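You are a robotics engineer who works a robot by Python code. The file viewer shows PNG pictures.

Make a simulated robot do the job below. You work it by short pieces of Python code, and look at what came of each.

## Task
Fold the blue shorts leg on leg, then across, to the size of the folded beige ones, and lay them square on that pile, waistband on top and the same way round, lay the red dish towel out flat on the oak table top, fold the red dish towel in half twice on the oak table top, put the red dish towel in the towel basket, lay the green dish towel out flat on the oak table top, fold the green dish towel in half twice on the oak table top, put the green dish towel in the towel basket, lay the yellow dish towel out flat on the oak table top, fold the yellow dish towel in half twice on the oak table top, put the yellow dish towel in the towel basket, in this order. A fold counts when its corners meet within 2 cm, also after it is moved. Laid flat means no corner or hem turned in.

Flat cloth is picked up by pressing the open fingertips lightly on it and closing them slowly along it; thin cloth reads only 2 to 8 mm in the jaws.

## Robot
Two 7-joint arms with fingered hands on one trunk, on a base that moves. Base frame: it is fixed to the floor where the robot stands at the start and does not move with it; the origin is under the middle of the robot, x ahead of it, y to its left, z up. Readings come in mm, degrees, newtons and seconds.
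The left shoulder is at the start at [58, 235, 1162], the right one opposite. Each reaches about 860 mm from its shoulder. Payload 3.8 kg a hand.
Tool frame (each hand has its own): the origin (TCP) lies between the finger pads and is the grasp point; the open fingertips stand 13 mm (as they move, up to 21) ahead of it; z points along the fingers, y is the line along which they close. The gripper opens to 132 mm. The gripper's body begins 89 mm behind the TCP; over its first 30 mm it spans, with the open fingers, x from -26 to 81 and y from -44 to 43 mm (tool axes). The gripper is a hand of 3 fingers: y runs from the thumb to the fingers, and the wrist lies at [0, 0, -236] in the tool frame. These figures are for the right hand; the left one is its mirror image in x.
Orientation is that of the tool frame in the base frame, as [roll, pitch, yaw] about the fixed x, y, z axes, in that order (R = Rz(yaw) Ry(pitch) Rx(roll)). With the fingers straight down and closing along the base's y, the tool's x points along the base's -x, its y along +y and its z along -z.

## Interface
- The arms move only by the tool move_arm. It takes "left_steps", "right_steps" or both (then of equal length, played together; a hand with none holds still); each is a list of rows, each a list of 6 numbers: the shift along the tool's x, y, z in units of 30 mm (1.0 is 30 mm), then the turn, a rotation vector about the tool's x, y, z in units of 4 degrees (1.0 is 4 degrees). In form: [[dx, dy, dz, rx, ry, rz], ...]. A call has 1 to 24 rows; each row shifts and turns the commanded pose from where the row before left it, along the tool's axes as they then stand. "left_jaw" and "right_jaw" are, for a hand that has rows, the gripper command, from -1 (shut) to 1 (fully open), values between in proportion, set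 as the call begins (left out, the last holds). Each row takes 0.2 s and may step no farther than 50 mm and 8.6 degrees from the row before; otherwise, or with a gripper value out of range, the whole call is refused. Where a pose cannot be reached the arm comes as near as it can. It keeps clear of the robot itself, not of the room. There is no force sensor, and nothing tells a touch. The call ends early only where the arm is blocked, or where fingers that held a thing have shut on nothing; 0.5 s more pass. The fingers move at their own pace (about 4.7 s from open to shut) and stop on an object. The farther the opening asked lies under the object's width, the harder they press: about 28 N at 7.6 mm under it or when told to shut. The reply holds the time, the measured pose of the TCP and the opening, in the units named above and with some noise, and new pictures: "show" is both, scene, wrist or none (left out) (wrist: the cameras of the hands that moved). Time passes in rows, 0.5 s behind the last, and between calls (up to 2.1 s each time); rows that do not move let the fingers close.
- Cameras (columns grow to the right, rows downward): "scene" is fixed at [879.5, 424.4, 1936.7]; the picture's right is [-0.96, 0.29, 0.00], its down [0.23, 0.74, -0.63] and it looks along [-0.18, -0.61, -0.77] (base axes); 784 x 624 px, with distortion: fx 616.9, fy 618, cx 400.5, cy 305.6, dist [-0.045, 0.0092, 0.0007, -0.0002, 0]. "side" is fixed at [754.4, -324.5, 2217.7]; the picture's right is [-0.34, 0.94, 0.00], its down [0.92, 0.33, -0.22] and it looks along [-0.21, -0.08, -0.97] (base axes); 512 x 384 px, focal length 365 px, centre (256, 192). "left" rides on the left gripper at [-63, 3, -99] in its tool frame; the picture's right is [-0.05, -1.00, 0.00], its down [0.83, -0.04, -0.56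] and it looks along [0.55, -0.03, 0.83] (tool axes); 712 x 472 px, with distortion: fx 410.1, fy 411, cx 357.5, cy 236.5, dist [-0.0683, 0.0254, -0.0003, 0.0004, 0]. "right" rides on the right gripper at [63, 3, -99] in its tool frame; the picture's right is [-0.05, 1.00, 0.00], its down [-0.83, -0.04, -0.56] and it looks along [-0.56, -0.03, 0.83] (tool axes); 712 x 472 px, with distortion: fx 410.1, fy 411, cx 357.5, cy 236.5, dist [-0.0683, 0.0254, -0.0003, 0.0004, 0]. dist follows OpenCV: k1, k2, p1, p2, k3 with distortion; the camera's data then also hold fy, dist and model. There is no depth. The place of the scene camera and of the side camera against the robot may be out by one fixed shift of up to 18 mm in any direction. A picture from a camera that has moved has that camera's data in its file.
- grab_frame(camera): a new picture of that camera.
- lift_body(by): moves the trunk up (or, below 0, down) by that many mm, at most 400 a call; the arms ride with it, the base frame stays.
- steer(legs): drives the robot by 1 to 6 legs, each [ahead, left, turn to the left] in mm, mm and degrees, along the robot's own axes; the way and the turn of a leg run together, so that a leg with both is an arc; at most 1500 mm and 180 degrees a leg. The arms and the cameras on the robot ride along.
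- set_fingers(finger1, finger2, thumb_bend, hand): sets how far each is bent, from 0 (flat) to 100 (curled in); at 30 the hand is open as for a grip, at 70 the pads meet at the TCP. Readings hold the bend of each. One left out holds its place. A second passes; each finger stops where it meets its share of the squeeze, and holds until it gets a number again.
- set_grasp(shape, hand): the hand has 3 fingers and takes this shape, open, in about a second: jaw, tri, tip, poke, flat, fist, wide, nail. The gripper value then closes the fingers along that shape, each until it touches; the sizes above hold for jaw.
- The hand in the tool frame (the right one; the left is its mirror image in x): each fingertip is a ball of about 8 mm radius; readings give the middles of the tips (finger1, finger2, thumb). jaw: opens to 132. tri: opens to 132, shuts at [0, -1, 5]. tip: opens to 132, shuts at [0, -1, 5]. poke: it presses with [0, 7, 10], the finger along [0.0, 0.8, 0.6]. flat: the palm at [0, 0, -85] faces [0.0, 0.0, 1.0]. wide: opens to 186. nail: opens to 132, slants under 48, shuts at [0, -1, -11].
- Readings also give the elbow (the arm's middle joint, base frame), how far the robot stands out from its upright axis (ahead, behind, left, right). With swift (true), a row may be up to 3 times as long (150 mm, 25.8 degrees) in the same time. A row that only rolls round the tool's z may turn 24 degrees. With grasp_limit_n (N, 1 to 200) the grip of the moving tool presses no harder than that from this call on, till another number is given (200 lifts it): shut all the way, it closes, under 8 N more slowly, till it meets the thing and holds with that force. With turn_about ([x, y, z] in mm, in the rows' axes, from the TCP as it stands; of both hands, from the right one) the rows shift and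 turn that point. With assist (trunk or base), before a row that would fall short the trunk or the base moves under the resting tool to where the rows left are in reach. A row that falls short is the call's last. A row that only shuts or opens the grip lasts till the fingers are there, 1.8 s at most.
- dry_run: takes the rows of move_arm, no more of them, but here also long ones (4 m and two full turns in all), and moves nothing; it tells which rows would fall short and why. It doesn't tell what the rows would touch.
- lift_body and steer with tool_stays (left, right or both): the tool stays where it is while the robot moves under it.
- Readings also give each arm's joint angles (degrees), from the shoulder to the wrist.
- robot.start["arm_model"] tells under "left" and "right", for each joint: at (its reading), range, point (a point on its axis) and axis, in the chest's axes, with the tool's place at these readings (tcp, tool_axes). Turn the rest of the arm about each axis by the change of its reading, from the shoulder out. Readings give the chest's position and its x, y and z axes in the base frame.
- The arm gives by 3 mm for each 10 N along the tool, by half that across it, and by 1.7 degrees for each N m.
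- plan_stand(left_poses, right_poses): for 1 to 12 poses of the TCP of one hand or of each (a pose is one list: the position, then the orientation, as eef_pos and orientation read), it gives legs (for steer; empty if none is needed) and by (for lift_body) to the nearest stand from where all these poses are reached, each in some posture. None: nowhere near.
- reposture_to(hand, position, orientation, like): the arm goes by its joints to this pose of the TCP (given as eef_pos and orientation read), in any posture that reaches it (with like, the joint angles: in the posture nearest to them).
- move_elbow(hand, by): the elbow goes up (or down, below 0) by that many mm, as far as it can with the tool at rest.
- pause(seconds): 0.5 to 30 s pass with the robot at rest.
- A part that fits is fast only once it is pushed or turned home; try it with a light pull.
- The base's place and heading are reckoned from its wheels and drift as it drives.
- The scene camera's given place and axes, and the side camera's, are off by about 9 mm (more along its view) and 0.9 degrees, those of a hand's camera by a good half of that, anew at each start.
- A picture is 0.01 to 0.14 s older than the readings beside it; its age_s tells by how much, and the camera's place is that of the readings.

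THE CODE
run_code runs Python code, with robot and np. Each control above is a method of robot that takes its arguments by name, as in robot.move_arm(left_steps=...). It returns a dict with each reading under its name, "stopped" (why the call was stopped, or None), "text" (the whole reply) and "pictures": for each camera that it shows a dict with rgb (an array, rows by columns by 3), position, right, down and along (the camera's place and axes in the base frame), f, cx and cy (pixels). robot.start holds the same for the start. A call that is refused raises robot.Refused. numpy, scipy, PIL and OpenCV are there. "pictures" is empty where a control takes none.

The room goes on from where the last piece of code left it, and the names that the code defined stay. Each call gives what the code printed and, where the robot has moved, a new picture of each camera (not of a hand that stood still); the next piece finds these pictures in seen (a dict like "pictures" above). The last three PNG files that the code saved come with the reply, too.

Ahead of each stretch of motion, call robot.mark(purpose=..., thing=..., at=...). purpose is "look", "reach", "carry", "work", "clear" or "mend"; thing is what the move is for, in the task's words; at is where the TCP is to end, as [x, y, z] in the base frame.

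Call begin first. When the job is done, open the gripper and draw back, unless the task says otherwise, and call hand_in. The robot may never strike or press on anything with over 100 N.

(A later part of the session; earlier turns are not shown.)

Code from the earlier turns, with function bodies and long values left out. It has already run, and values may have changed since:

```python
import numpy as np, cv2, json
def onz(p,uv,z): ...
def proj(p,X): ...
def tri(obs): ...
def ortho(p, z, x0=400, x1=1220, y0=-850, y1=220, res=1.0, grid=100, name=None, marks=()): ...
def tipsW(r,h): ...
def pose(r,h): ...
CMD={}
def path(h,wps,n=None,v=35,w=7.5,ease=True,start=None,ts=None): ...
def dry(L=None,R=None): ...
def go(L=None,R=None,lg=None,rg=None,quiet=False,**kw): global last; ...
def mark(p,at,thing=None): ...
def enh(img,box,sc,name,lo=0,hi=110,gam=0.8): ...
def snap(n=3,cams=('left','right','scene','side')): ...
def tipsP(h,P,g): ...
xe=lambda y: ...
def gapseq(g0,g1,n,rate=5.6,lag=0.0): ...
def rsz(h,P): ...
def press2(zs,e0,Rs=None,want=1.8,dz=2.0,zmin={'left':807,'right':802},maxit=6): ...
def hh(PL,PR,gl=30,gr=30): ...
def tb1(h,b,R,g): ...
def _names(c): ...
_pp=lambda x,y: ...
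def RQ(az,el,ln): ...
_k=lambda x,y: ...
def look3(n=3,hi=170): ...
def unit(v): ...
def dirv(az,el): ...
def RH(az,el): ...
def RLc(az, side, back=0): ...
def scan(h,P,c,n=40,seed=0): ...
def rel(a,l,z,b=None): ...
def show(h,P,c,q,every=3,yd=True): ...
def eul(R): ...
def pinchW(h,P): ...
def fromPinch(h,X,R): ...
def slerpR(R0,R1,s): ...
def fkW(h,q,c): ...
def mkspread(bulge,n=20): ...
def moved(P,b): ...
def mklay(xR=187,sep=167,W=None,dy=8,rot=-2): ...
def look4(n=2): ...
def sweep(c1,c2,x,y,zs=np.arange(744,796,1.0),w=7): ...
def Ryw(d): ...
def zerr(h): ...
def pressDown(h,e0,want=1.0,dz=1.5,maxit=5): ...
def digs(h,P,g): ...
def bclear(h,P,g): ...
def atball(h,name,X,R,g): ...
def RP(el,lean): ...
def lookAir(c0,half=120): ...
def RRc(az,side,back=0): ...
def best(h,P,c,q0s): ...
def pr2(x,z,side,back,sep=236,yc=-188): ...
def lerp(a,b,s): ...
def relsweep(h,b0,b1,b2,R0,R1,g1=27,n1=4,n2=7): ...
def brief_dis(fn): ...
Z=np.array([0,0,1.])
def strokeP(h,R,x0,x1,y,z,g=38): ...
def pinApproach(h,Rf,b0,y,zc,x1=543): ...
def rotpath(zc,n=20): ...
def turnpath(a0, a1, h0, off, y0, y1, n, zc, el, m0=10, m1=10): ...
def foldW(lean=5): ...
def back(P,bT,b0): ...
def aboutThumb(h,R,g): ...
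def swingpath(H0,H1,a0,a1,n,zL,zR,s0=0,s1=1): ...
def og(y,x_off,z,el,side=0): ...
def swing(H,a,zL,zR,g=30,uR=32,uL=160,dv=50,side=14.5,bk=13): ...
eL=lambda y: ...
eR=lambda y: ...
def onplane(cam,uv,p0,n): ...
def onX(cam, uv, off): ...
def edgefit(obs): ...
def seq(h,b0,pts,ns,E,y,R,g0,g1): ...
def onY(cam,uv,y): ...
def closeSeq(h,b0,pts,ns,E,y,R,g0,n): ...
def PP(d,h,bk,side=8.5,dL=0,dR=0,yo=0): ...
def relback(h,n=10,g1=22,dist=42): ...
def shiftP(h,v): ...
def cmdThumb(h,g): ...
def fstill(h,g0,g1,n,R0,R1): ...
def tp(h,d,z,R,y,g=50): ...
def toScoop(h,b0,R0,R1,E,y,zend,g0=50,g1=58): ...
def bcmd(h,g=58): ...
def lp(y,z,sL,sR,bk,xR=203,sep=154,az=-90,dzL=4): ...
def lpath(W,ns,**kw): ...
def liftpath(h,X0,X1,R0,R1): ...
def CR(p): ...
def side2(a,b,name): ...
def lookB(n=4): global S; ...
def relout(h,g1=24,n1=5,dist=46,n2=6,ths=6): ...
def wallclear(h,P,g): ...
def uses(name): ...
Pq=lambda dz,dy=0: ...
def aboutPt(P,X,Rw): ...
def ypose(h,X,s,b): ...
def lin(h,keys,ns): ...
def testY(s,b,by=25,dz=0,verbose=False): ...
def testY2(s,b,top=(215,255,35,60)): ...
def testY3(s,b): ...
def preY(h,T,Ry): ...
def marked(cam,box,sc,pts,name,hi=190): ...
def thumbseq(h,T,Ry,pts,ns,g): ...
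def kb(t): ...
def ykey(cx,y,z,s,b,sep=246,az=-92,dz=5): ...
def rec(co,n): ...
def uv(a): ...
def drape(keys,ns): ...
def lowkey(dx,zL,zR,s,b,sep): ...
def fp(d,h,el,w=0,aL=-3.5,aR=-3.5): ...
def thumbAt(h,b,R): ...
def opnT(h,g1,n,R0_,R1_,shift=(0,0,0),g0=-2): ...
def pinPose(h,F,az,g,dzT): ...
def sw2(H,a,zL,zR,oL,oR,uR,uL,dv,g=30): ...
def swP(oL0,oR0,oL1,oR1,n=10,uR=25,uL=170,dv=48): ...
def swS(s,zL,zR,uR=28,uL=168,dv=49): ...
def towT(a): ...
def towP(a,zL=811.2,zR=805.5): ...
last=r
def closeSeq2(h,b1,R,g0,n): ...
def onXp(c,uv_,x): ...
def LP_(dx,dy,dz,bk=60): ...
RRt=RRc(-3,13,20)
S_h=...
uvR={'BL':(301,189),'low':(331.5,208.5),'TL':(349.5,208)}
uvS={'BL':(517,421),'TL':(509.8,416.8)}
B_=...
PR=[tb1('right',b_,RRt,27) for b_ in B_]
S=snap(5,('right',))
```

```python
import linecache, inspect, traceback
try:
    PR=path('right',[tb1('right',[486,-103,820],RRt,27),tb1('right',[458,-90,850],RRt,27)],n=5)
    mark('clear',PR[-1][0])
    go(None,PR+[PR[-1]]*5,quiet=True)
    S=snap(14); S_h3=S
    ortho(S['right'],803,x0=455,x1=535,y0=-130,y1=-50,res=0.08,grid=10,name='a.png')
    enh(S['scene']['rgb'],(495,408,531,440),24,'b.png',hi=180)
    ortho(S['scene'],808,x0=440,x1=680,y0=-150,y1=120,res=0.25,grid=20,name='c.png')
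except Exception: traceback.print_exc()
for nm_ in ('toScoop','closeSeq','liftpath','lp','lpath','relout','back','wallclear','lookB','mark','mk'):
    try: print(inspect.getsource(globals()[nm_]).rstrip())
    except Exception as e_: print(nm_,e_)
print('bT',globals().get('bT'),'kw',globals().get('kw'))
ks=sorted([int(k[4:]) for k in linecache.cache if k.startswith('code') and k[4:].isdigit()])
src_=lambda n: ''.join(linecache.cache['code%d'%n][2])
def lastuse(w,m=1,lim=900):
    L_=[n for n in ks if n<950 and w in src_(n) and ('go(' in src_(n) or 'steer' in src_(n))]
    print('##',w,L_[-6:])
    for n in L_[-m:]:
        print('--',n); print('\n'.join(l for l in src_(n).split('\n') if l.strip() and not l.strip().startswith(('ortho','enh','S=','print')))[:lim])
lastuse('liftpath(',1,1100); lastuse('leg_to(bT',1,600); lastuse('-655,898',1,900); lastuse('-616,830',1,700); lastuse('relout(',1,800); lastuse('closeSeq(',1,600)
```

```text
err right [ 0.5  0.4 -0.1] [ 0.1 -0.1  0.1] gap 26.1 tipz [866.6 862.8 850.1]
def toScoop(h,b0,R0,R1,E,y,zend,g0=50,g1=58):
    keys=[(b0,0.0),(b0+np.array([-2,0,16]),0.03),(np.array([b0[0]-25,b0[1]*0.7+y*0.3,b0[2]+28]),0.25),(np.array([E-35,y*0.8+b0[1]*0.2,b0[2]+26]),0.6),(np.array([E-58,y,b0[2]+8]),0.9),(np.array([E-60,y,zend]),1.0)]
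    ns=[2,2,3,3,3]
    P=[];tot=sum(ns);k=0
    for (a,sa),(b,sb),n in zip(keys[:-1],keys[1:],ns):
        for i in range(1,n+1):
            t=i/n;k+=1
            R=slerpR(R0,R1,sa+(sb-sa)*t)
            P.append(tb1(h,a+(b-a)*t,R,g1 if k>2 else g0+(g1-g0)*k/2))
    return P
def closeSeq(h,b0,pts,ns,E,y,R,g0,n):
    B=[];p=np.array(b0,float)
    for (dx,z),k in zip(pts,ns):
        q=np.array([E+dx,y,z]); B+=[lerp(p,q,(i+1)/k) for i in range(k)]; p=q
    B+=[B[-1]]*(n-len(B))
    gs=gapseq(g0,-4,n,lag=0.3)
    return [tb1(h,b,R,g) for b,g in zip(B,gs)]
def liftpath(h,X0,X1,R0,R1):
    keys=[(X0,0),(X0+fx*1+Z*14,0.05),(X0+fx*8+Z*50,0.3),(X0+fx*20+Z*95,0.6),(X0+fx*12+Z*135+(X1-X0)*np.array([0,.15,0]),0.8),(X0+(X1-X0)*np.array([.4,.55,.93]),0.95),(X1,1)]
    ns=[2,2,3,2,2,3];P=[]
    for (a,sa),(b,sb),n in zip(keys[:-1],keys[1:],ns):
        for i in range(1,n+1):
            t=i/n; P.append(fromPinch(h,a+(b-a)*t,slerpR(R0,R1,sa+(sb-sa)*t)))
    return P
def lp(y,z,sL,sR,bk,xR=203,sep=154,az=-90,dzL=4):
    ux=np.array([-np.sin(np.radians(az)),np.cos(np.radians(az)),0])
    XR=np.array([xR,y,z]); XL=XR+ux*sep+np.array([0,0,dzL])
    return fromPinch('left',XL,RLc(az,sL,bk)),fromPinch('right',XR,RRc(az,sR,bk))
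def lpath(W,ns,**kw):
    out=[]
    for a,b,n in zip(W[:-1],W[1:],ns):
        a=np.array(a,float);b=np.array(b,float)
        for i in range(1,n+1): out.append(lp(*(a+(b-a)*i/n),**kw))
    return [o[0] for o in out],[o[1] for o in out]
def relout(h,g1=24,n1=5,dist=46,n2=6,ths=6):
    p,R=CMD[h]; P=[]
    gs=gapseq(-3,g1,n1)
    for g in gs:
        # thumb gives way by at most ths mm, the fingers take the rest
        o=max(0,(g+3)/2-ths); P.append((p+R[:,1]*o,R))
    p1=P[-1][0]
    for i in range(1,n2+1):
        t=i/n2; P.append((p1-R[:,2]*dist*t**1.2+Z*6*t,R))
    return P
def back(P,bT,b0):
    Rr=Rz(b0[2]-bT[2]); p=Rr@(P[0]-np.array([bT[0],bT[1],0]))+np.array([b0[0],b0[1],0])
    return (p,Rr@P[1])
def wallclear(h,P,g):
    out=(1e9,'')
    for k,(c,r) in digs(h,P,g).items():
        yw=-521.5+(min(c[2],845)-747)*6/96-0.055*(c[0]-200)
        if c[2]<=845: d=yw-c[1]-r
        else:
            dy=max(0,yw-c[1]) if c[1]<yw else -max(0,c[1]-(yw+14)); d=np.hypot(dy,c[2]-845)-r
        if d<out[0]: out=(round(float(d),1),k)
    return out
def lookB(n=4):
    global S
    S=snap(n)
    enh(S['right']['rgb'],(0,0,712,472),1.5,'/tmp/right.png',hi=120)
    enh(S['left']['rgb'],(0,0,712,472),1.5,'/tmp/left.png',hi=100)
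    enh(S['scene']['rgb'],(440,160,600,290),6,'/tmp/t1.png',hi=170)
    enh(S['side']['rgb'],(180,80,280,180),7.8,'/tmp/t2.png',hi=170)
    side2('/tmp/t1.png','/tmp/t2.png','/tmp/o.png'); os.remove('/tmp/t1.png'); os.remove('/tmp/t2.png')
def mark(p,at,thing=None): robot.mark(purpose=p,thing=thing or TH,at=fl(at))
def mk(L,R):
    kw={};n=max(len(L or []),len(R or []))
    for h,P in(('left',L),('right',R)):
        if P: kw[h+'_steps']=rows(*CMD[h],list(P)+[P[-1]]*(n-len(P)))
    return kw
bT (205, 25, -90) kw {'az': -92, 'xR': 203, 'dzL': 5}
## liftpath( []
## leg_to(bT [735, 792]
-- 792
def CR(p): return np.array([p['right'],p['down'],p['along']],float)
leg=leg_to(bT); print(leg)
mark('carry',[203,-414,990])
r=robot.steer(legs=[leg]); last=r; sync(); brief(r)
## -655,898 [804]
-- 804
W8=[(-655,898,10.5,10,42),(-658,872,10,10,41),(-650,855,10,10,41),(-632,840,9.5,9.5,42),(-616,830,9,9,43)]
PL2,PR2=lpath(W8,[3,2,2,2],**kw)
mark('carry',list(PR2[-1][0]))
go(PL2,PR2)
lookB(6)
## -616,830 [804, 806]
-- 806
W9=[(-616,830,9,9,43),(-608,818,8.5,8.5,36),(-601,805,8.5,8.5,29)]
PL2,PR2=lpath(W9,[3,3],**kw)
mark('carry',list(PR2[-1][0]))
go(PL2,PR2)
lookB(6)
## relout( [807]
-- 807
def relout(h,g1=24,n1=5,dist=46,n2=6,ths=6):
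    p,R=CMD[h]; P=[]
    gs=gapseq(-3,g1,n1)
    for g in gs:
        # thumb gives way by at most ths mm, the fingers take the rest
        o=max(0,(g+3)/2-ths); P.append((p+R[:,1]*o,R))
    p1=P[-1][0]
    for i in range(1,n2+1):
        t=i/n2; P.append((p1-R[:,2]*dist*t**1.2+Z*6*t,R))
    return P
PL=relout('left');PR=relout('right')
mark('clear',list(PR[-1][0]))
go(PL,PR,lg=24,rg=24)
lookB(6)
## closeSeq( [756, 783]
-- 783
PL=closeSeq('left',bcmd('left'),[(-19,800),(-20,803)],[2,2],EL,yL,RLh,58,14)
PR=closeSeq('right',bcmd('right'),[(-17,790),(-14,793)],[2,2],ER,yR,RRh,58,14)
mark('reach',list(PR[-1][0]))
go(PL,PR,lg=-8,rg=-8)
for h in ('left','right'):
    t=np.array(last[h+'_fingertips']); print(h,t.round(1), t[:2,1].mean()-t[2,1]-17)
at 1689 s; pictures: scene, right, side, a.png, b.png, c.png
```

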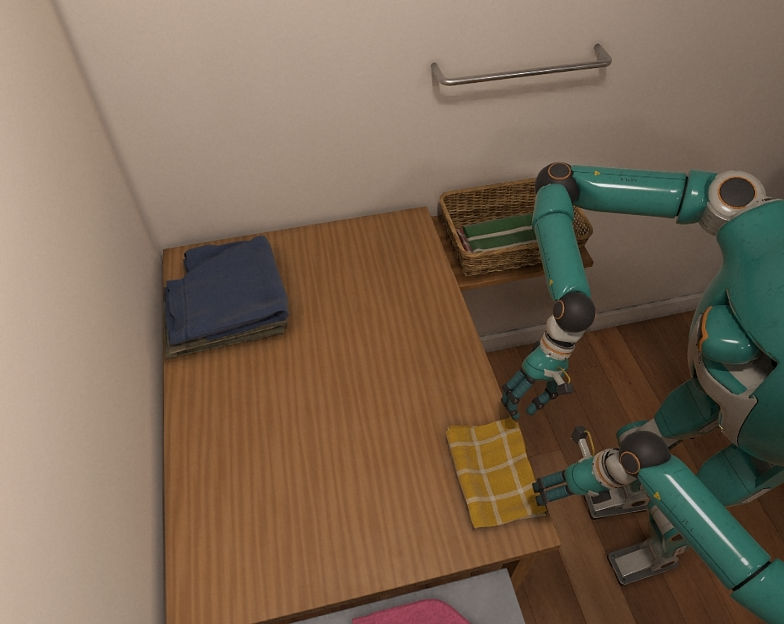

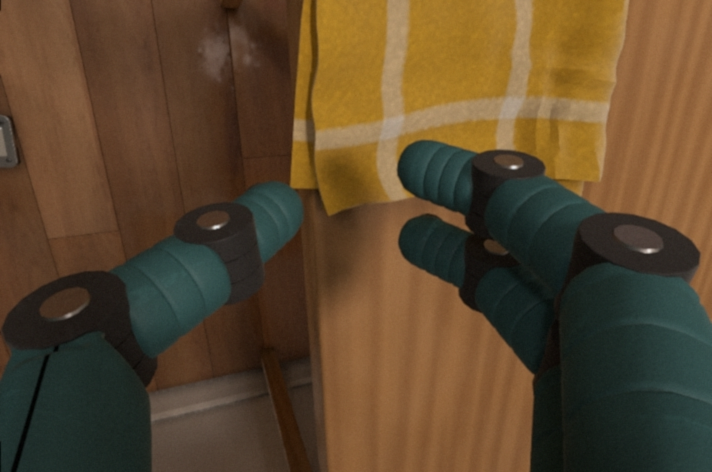

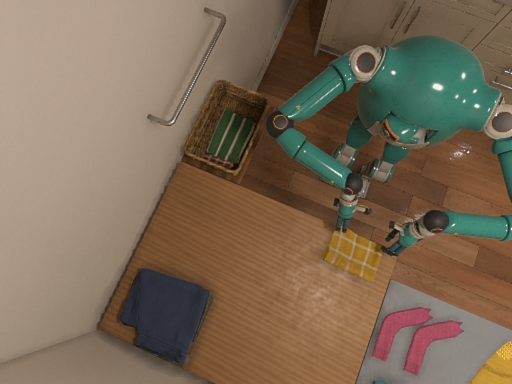

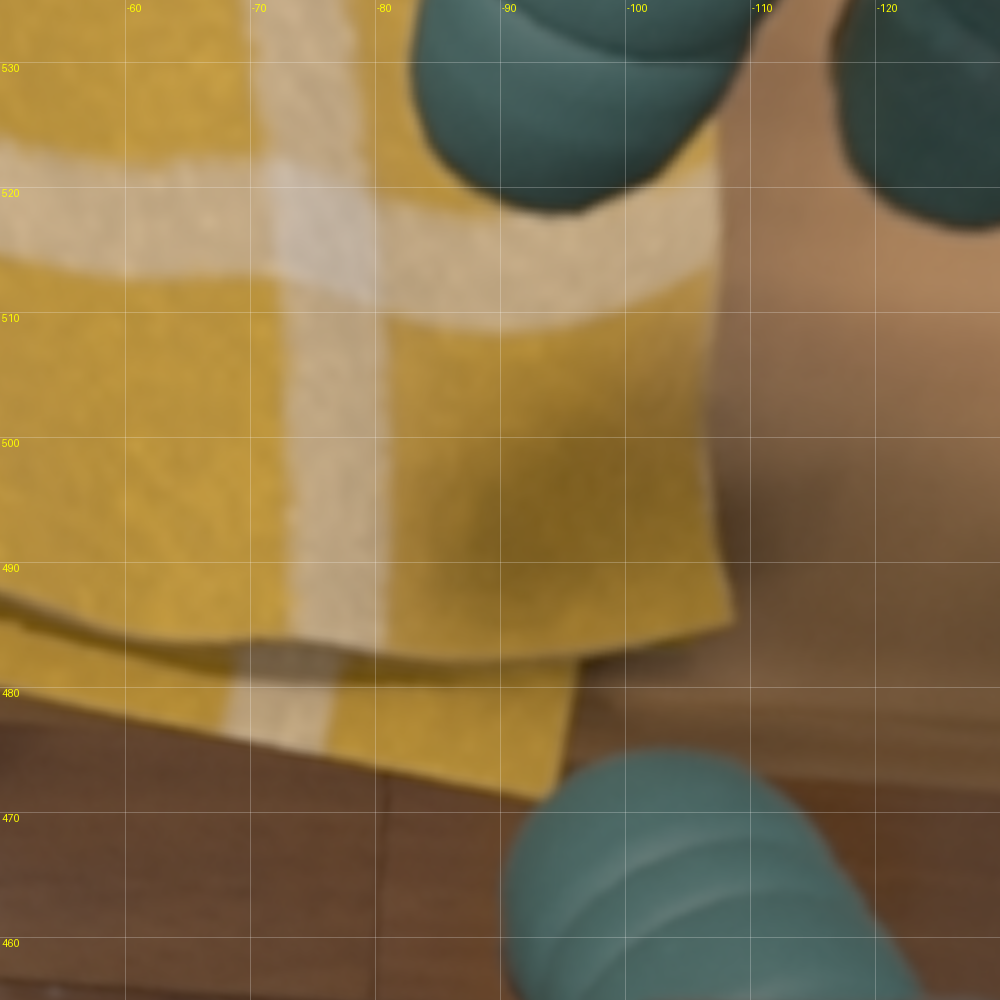

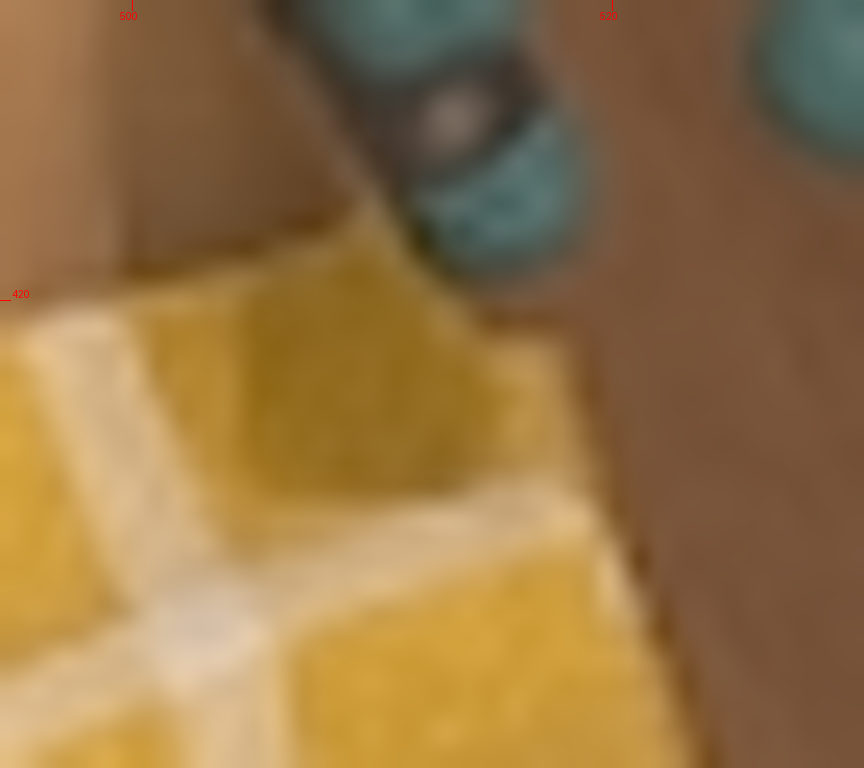

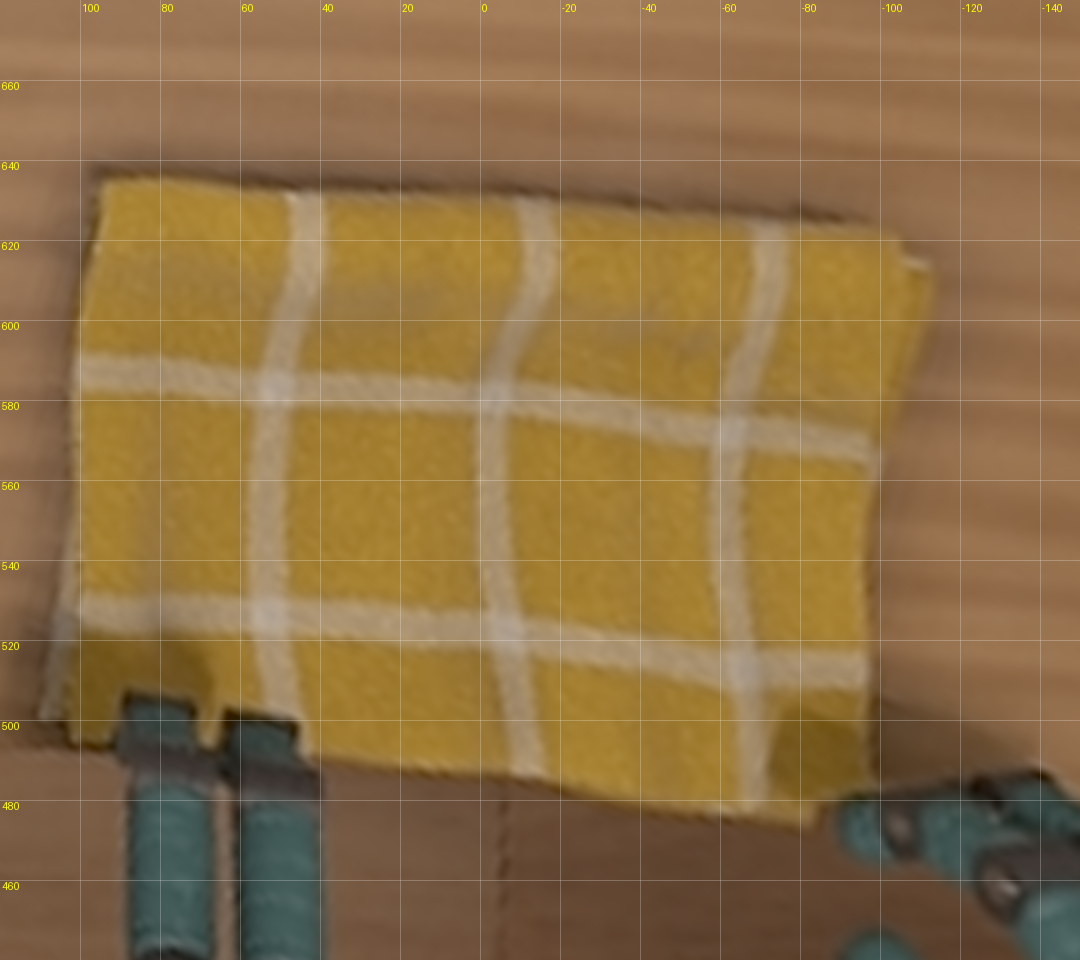

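```python
import traceback, cv2
from PIL import Image as Im_, ImageDraw as Dr_
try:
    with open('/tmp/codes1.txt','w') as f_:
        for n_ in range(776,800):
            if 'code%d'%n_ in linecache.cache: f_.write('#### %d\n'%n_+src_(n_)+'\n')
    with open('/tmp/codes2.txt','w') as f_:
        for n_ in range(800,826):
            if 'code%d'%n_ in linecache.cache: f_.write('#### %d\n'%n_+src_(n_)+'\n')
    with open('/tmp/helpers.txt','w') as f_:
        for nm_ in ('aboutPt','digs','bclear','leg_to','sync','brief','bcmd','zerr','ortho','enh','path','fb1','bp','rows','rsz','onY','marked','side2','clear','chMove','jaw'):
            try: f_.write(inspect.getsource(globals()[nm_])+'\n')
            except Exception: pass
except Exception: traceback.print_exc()
def kp_(h,b0,keys,R0,R1,g0,g1):
    B=[];Ss=[];p=np.array(b0,float);s0=0.0
    for q,s,n in keys:
        q=np.array(q,float)
        for i in range(1,n+1): B.append(p+(q-p)*i/n); Ss.append(s0+(s-s0)*i/n)
        p=q;s0=s
    gs=gapseq(g0,g1,len(B),lag=0.3)
    return [tb1(h,b,slerpR(R0,R1,s),g) for b,s,g in zip(B,Ss,gs)]
def wallview_(c,off,y0,y1,z0,z1,name,res=0.12,gain=1.5):
    ys=np.arange(y1,y0,-res); zs_=np.arange(z1,z0,-res); YY,ZZ=np.meshgrid(ys,zs_)
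    X=np.stack([484.5+0.052*YY+off,YY,ZZ],-1).reshape(-1,3)
    U=proj(c,X).reshape(len(zs_),len(ys),2).astype(np.float32)
    im=cv2.remap(np.asarray(c['rgb'],np.float32),U[...,0],U[...,1],cv2.INTER_CUBIC)
    I=Im_.fromarray(np.clip(im*gain,0,255).astype(np.uint8)); D=Dr_.Draw(I)
    for y in range(int(np.ceil(y0/10)*10),int(y1),10): u=(y1-y)/res; D.line([(u,0),(u,I.height)],fill=(200,200,200)); D.text((u+2,2),str(y),fill=(255,255,0))
    for z in range(int(np.ceil(z0/10)*10),int(z1),10): v=(z1-z)/res; D.line([(0,v),(I.width,v)],fill=(200,200,200)); D.text((2,v+2),str(z),fill=(255,255,0))
    I.save(name)
try:
    for h_ in('left','right'): CMD[h_]=(pose(last,h_)[0].copy(),CMD[h_][1])
    RLt=RLc(-3,13,24); RRt=RRc(-3,13,24); RLh=RLc(-3,8,73); RRh=RRc(-3,8,73)
    PL=path('left',[tb1('left',[535,72,848],RLt,26.5),tb1('left',[545,70,821],RLt,26.5)],n=7)
    PR=path('right',[tb1('right',[520,-82,841],RRt,26.5),tb1('right',[530,-80,814],RRt,26.5)],n=7)
    print(hh(PL,PR,27,27))
    mark('reach',PR[-1][0]); go(PL,PR,quiet=True)
    e0={h_:zerr(h_) for h_ in('left','right')}
    zs={h_:CMD[h_][0][2]-7.5 for h_ in('left','right')}
    press2(zs,e0,want=1.7,dz=1.5,zmin={h_:zs[h_]-3.5 for h_ in zs},maxit=3)
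    PL=path('left',[(CMD['left'][0]+np.array([-37,0,0]),RLt)],n=7); PR=path('right',[(CMD['right'][0]+np.array([-34,0,0]),RRt)],n=7)
    PL+=[PL[-1]]+[(PL[-1][0]+Z*z_,RLt) for z_ in (8,20)]; PR+=[PR[-1]]+[(PR[-1][0]+Z*z_,RRt) for z_ in (8,20)]
    mark('work',PR[-1][0]); go(PL,PR,quiet=True)
    yL,yR=76.5,-77.5; EL=xe(yL)+6.5; ER=xe(yR)+2
    bL_=tipsP('left',CMD['left'],26.5)[2]; bR_=tipsP('right',CMD['right'],26.5)[2]
    PL=kp_('left',bL_,[(bL_+[-8,2,13],0.1,2),([EL-35,yL,848],0.5,4),([EL-60,yL,825],0.85,4),([EL-64,yL,778],1,4)],RLt,RLh,26.5,68)
    PR=kp_('right',bR_,[(bR_+[-8,0,13],0.1,2),([ER-35,yR,842],0.5,4),([ER-60,yR,817],0.85,4),([ER-64,yR,768],1,4)],RRt,RRh,26.5,68)
    print(rsz('left',PL),hh(PL,PR,60,60))
    if dry(PL,PR):
        mark('reach',PR[-1][0]); go(PL,PR,lg=68,rg=68)
except Exception: traceback.print_exc()
try:
    S=snap(8); S_sc=S
    print(tipsW(last,'left'),tipsW(last,'right'),S['left']['position'],S['right']['position'])
    ortho(S['scene'],800,x0=420,x1=660,y0=-150,y1=120,res=0.25,grid=20,name='/tmp/A_scene.png')
    enh(S['right']['rgb'],(150,0,560,340),2.6,'/tmp/A_r.png',hi=190); enh(S['left']['rgb'],(150,0,560,340),2.6,'/tmp/A_l.png',hi=170)
    ortho(S['side'],800,x0=420,x1=660,y0=-150,y1=120,res=0.25,grid=20,name='/tmp/A_side.png')
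    wallview_(S['left'],6.5-18,20,125,735,830,'/tmp/A_lw.png'); wallview_(S['right'],2-18,-130,-25,725,820,'/tmp/A_rw.png')
except Exception: traceback.print_exc()
```

```text
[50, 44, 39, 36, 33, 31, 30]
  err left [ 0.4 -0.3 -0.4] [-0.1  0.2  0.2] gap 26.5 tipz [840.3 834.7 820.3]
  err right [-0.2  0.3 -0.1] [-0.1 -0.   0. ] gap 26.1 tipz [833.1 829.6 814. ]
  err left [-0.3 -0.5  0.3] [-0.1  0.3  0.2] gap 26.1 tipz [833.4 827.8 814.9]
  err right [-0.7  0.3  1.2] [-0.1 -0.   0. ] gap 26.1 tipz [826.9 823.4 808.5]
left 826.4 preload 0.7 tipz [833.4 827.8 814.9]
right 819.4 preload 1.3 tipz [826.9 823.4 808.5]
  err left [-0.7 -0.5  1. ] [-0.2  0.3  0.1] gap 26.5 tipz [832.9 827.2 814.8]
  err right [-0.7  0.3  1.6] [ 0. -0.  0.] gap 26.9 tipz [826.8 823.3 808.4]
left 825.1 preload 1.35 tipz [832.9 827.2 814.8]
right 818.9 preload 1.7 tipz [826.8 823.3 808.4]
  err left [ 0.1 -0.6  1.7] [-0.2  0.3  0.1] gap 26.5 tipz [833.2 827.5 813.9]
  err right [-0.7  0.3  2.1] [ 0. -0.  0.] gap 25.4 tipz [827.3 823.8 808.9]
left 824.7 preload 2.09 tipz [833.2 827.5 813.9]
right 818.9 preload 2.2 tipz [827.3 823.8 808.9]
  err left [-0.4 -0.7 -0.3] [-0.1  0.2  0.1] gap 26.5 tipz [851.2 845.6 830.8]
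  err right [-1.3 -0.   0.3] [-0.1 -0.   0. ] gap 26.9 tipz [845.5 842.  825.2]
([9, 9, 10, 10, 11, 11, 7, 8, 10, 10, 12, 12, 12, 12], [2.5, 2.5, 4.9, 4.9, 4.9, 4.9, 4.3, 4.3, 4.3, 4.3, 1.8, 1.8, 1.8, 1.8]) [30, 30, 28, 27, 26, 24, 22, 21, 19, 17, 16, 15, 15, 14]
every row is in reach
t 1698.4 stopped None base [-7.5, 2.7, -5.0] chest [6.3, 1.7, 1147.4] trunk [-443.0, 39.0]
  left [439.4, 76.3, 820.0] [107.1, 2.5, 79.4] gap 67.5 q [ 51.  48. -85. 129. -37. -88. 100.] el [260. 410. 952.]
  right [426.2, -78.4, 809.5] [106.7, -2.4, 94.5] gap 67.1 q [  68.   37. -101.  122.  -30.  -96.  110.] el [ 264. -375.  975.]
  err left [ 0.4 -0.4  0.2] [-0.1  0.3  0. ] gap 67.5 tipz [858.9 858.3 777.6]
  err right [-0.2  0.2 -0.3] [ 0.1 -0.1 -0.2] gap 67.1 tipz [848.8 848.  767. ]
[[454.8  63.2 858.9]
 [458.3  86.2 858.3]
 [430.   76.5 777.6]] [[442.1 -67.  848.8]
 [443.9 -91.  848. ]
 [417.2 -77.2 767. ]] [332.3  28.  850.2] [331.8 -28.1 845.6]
at 1698 s; pictures: scene, right, left, side, A_side.png, A_lw.png, A_rw.png
```

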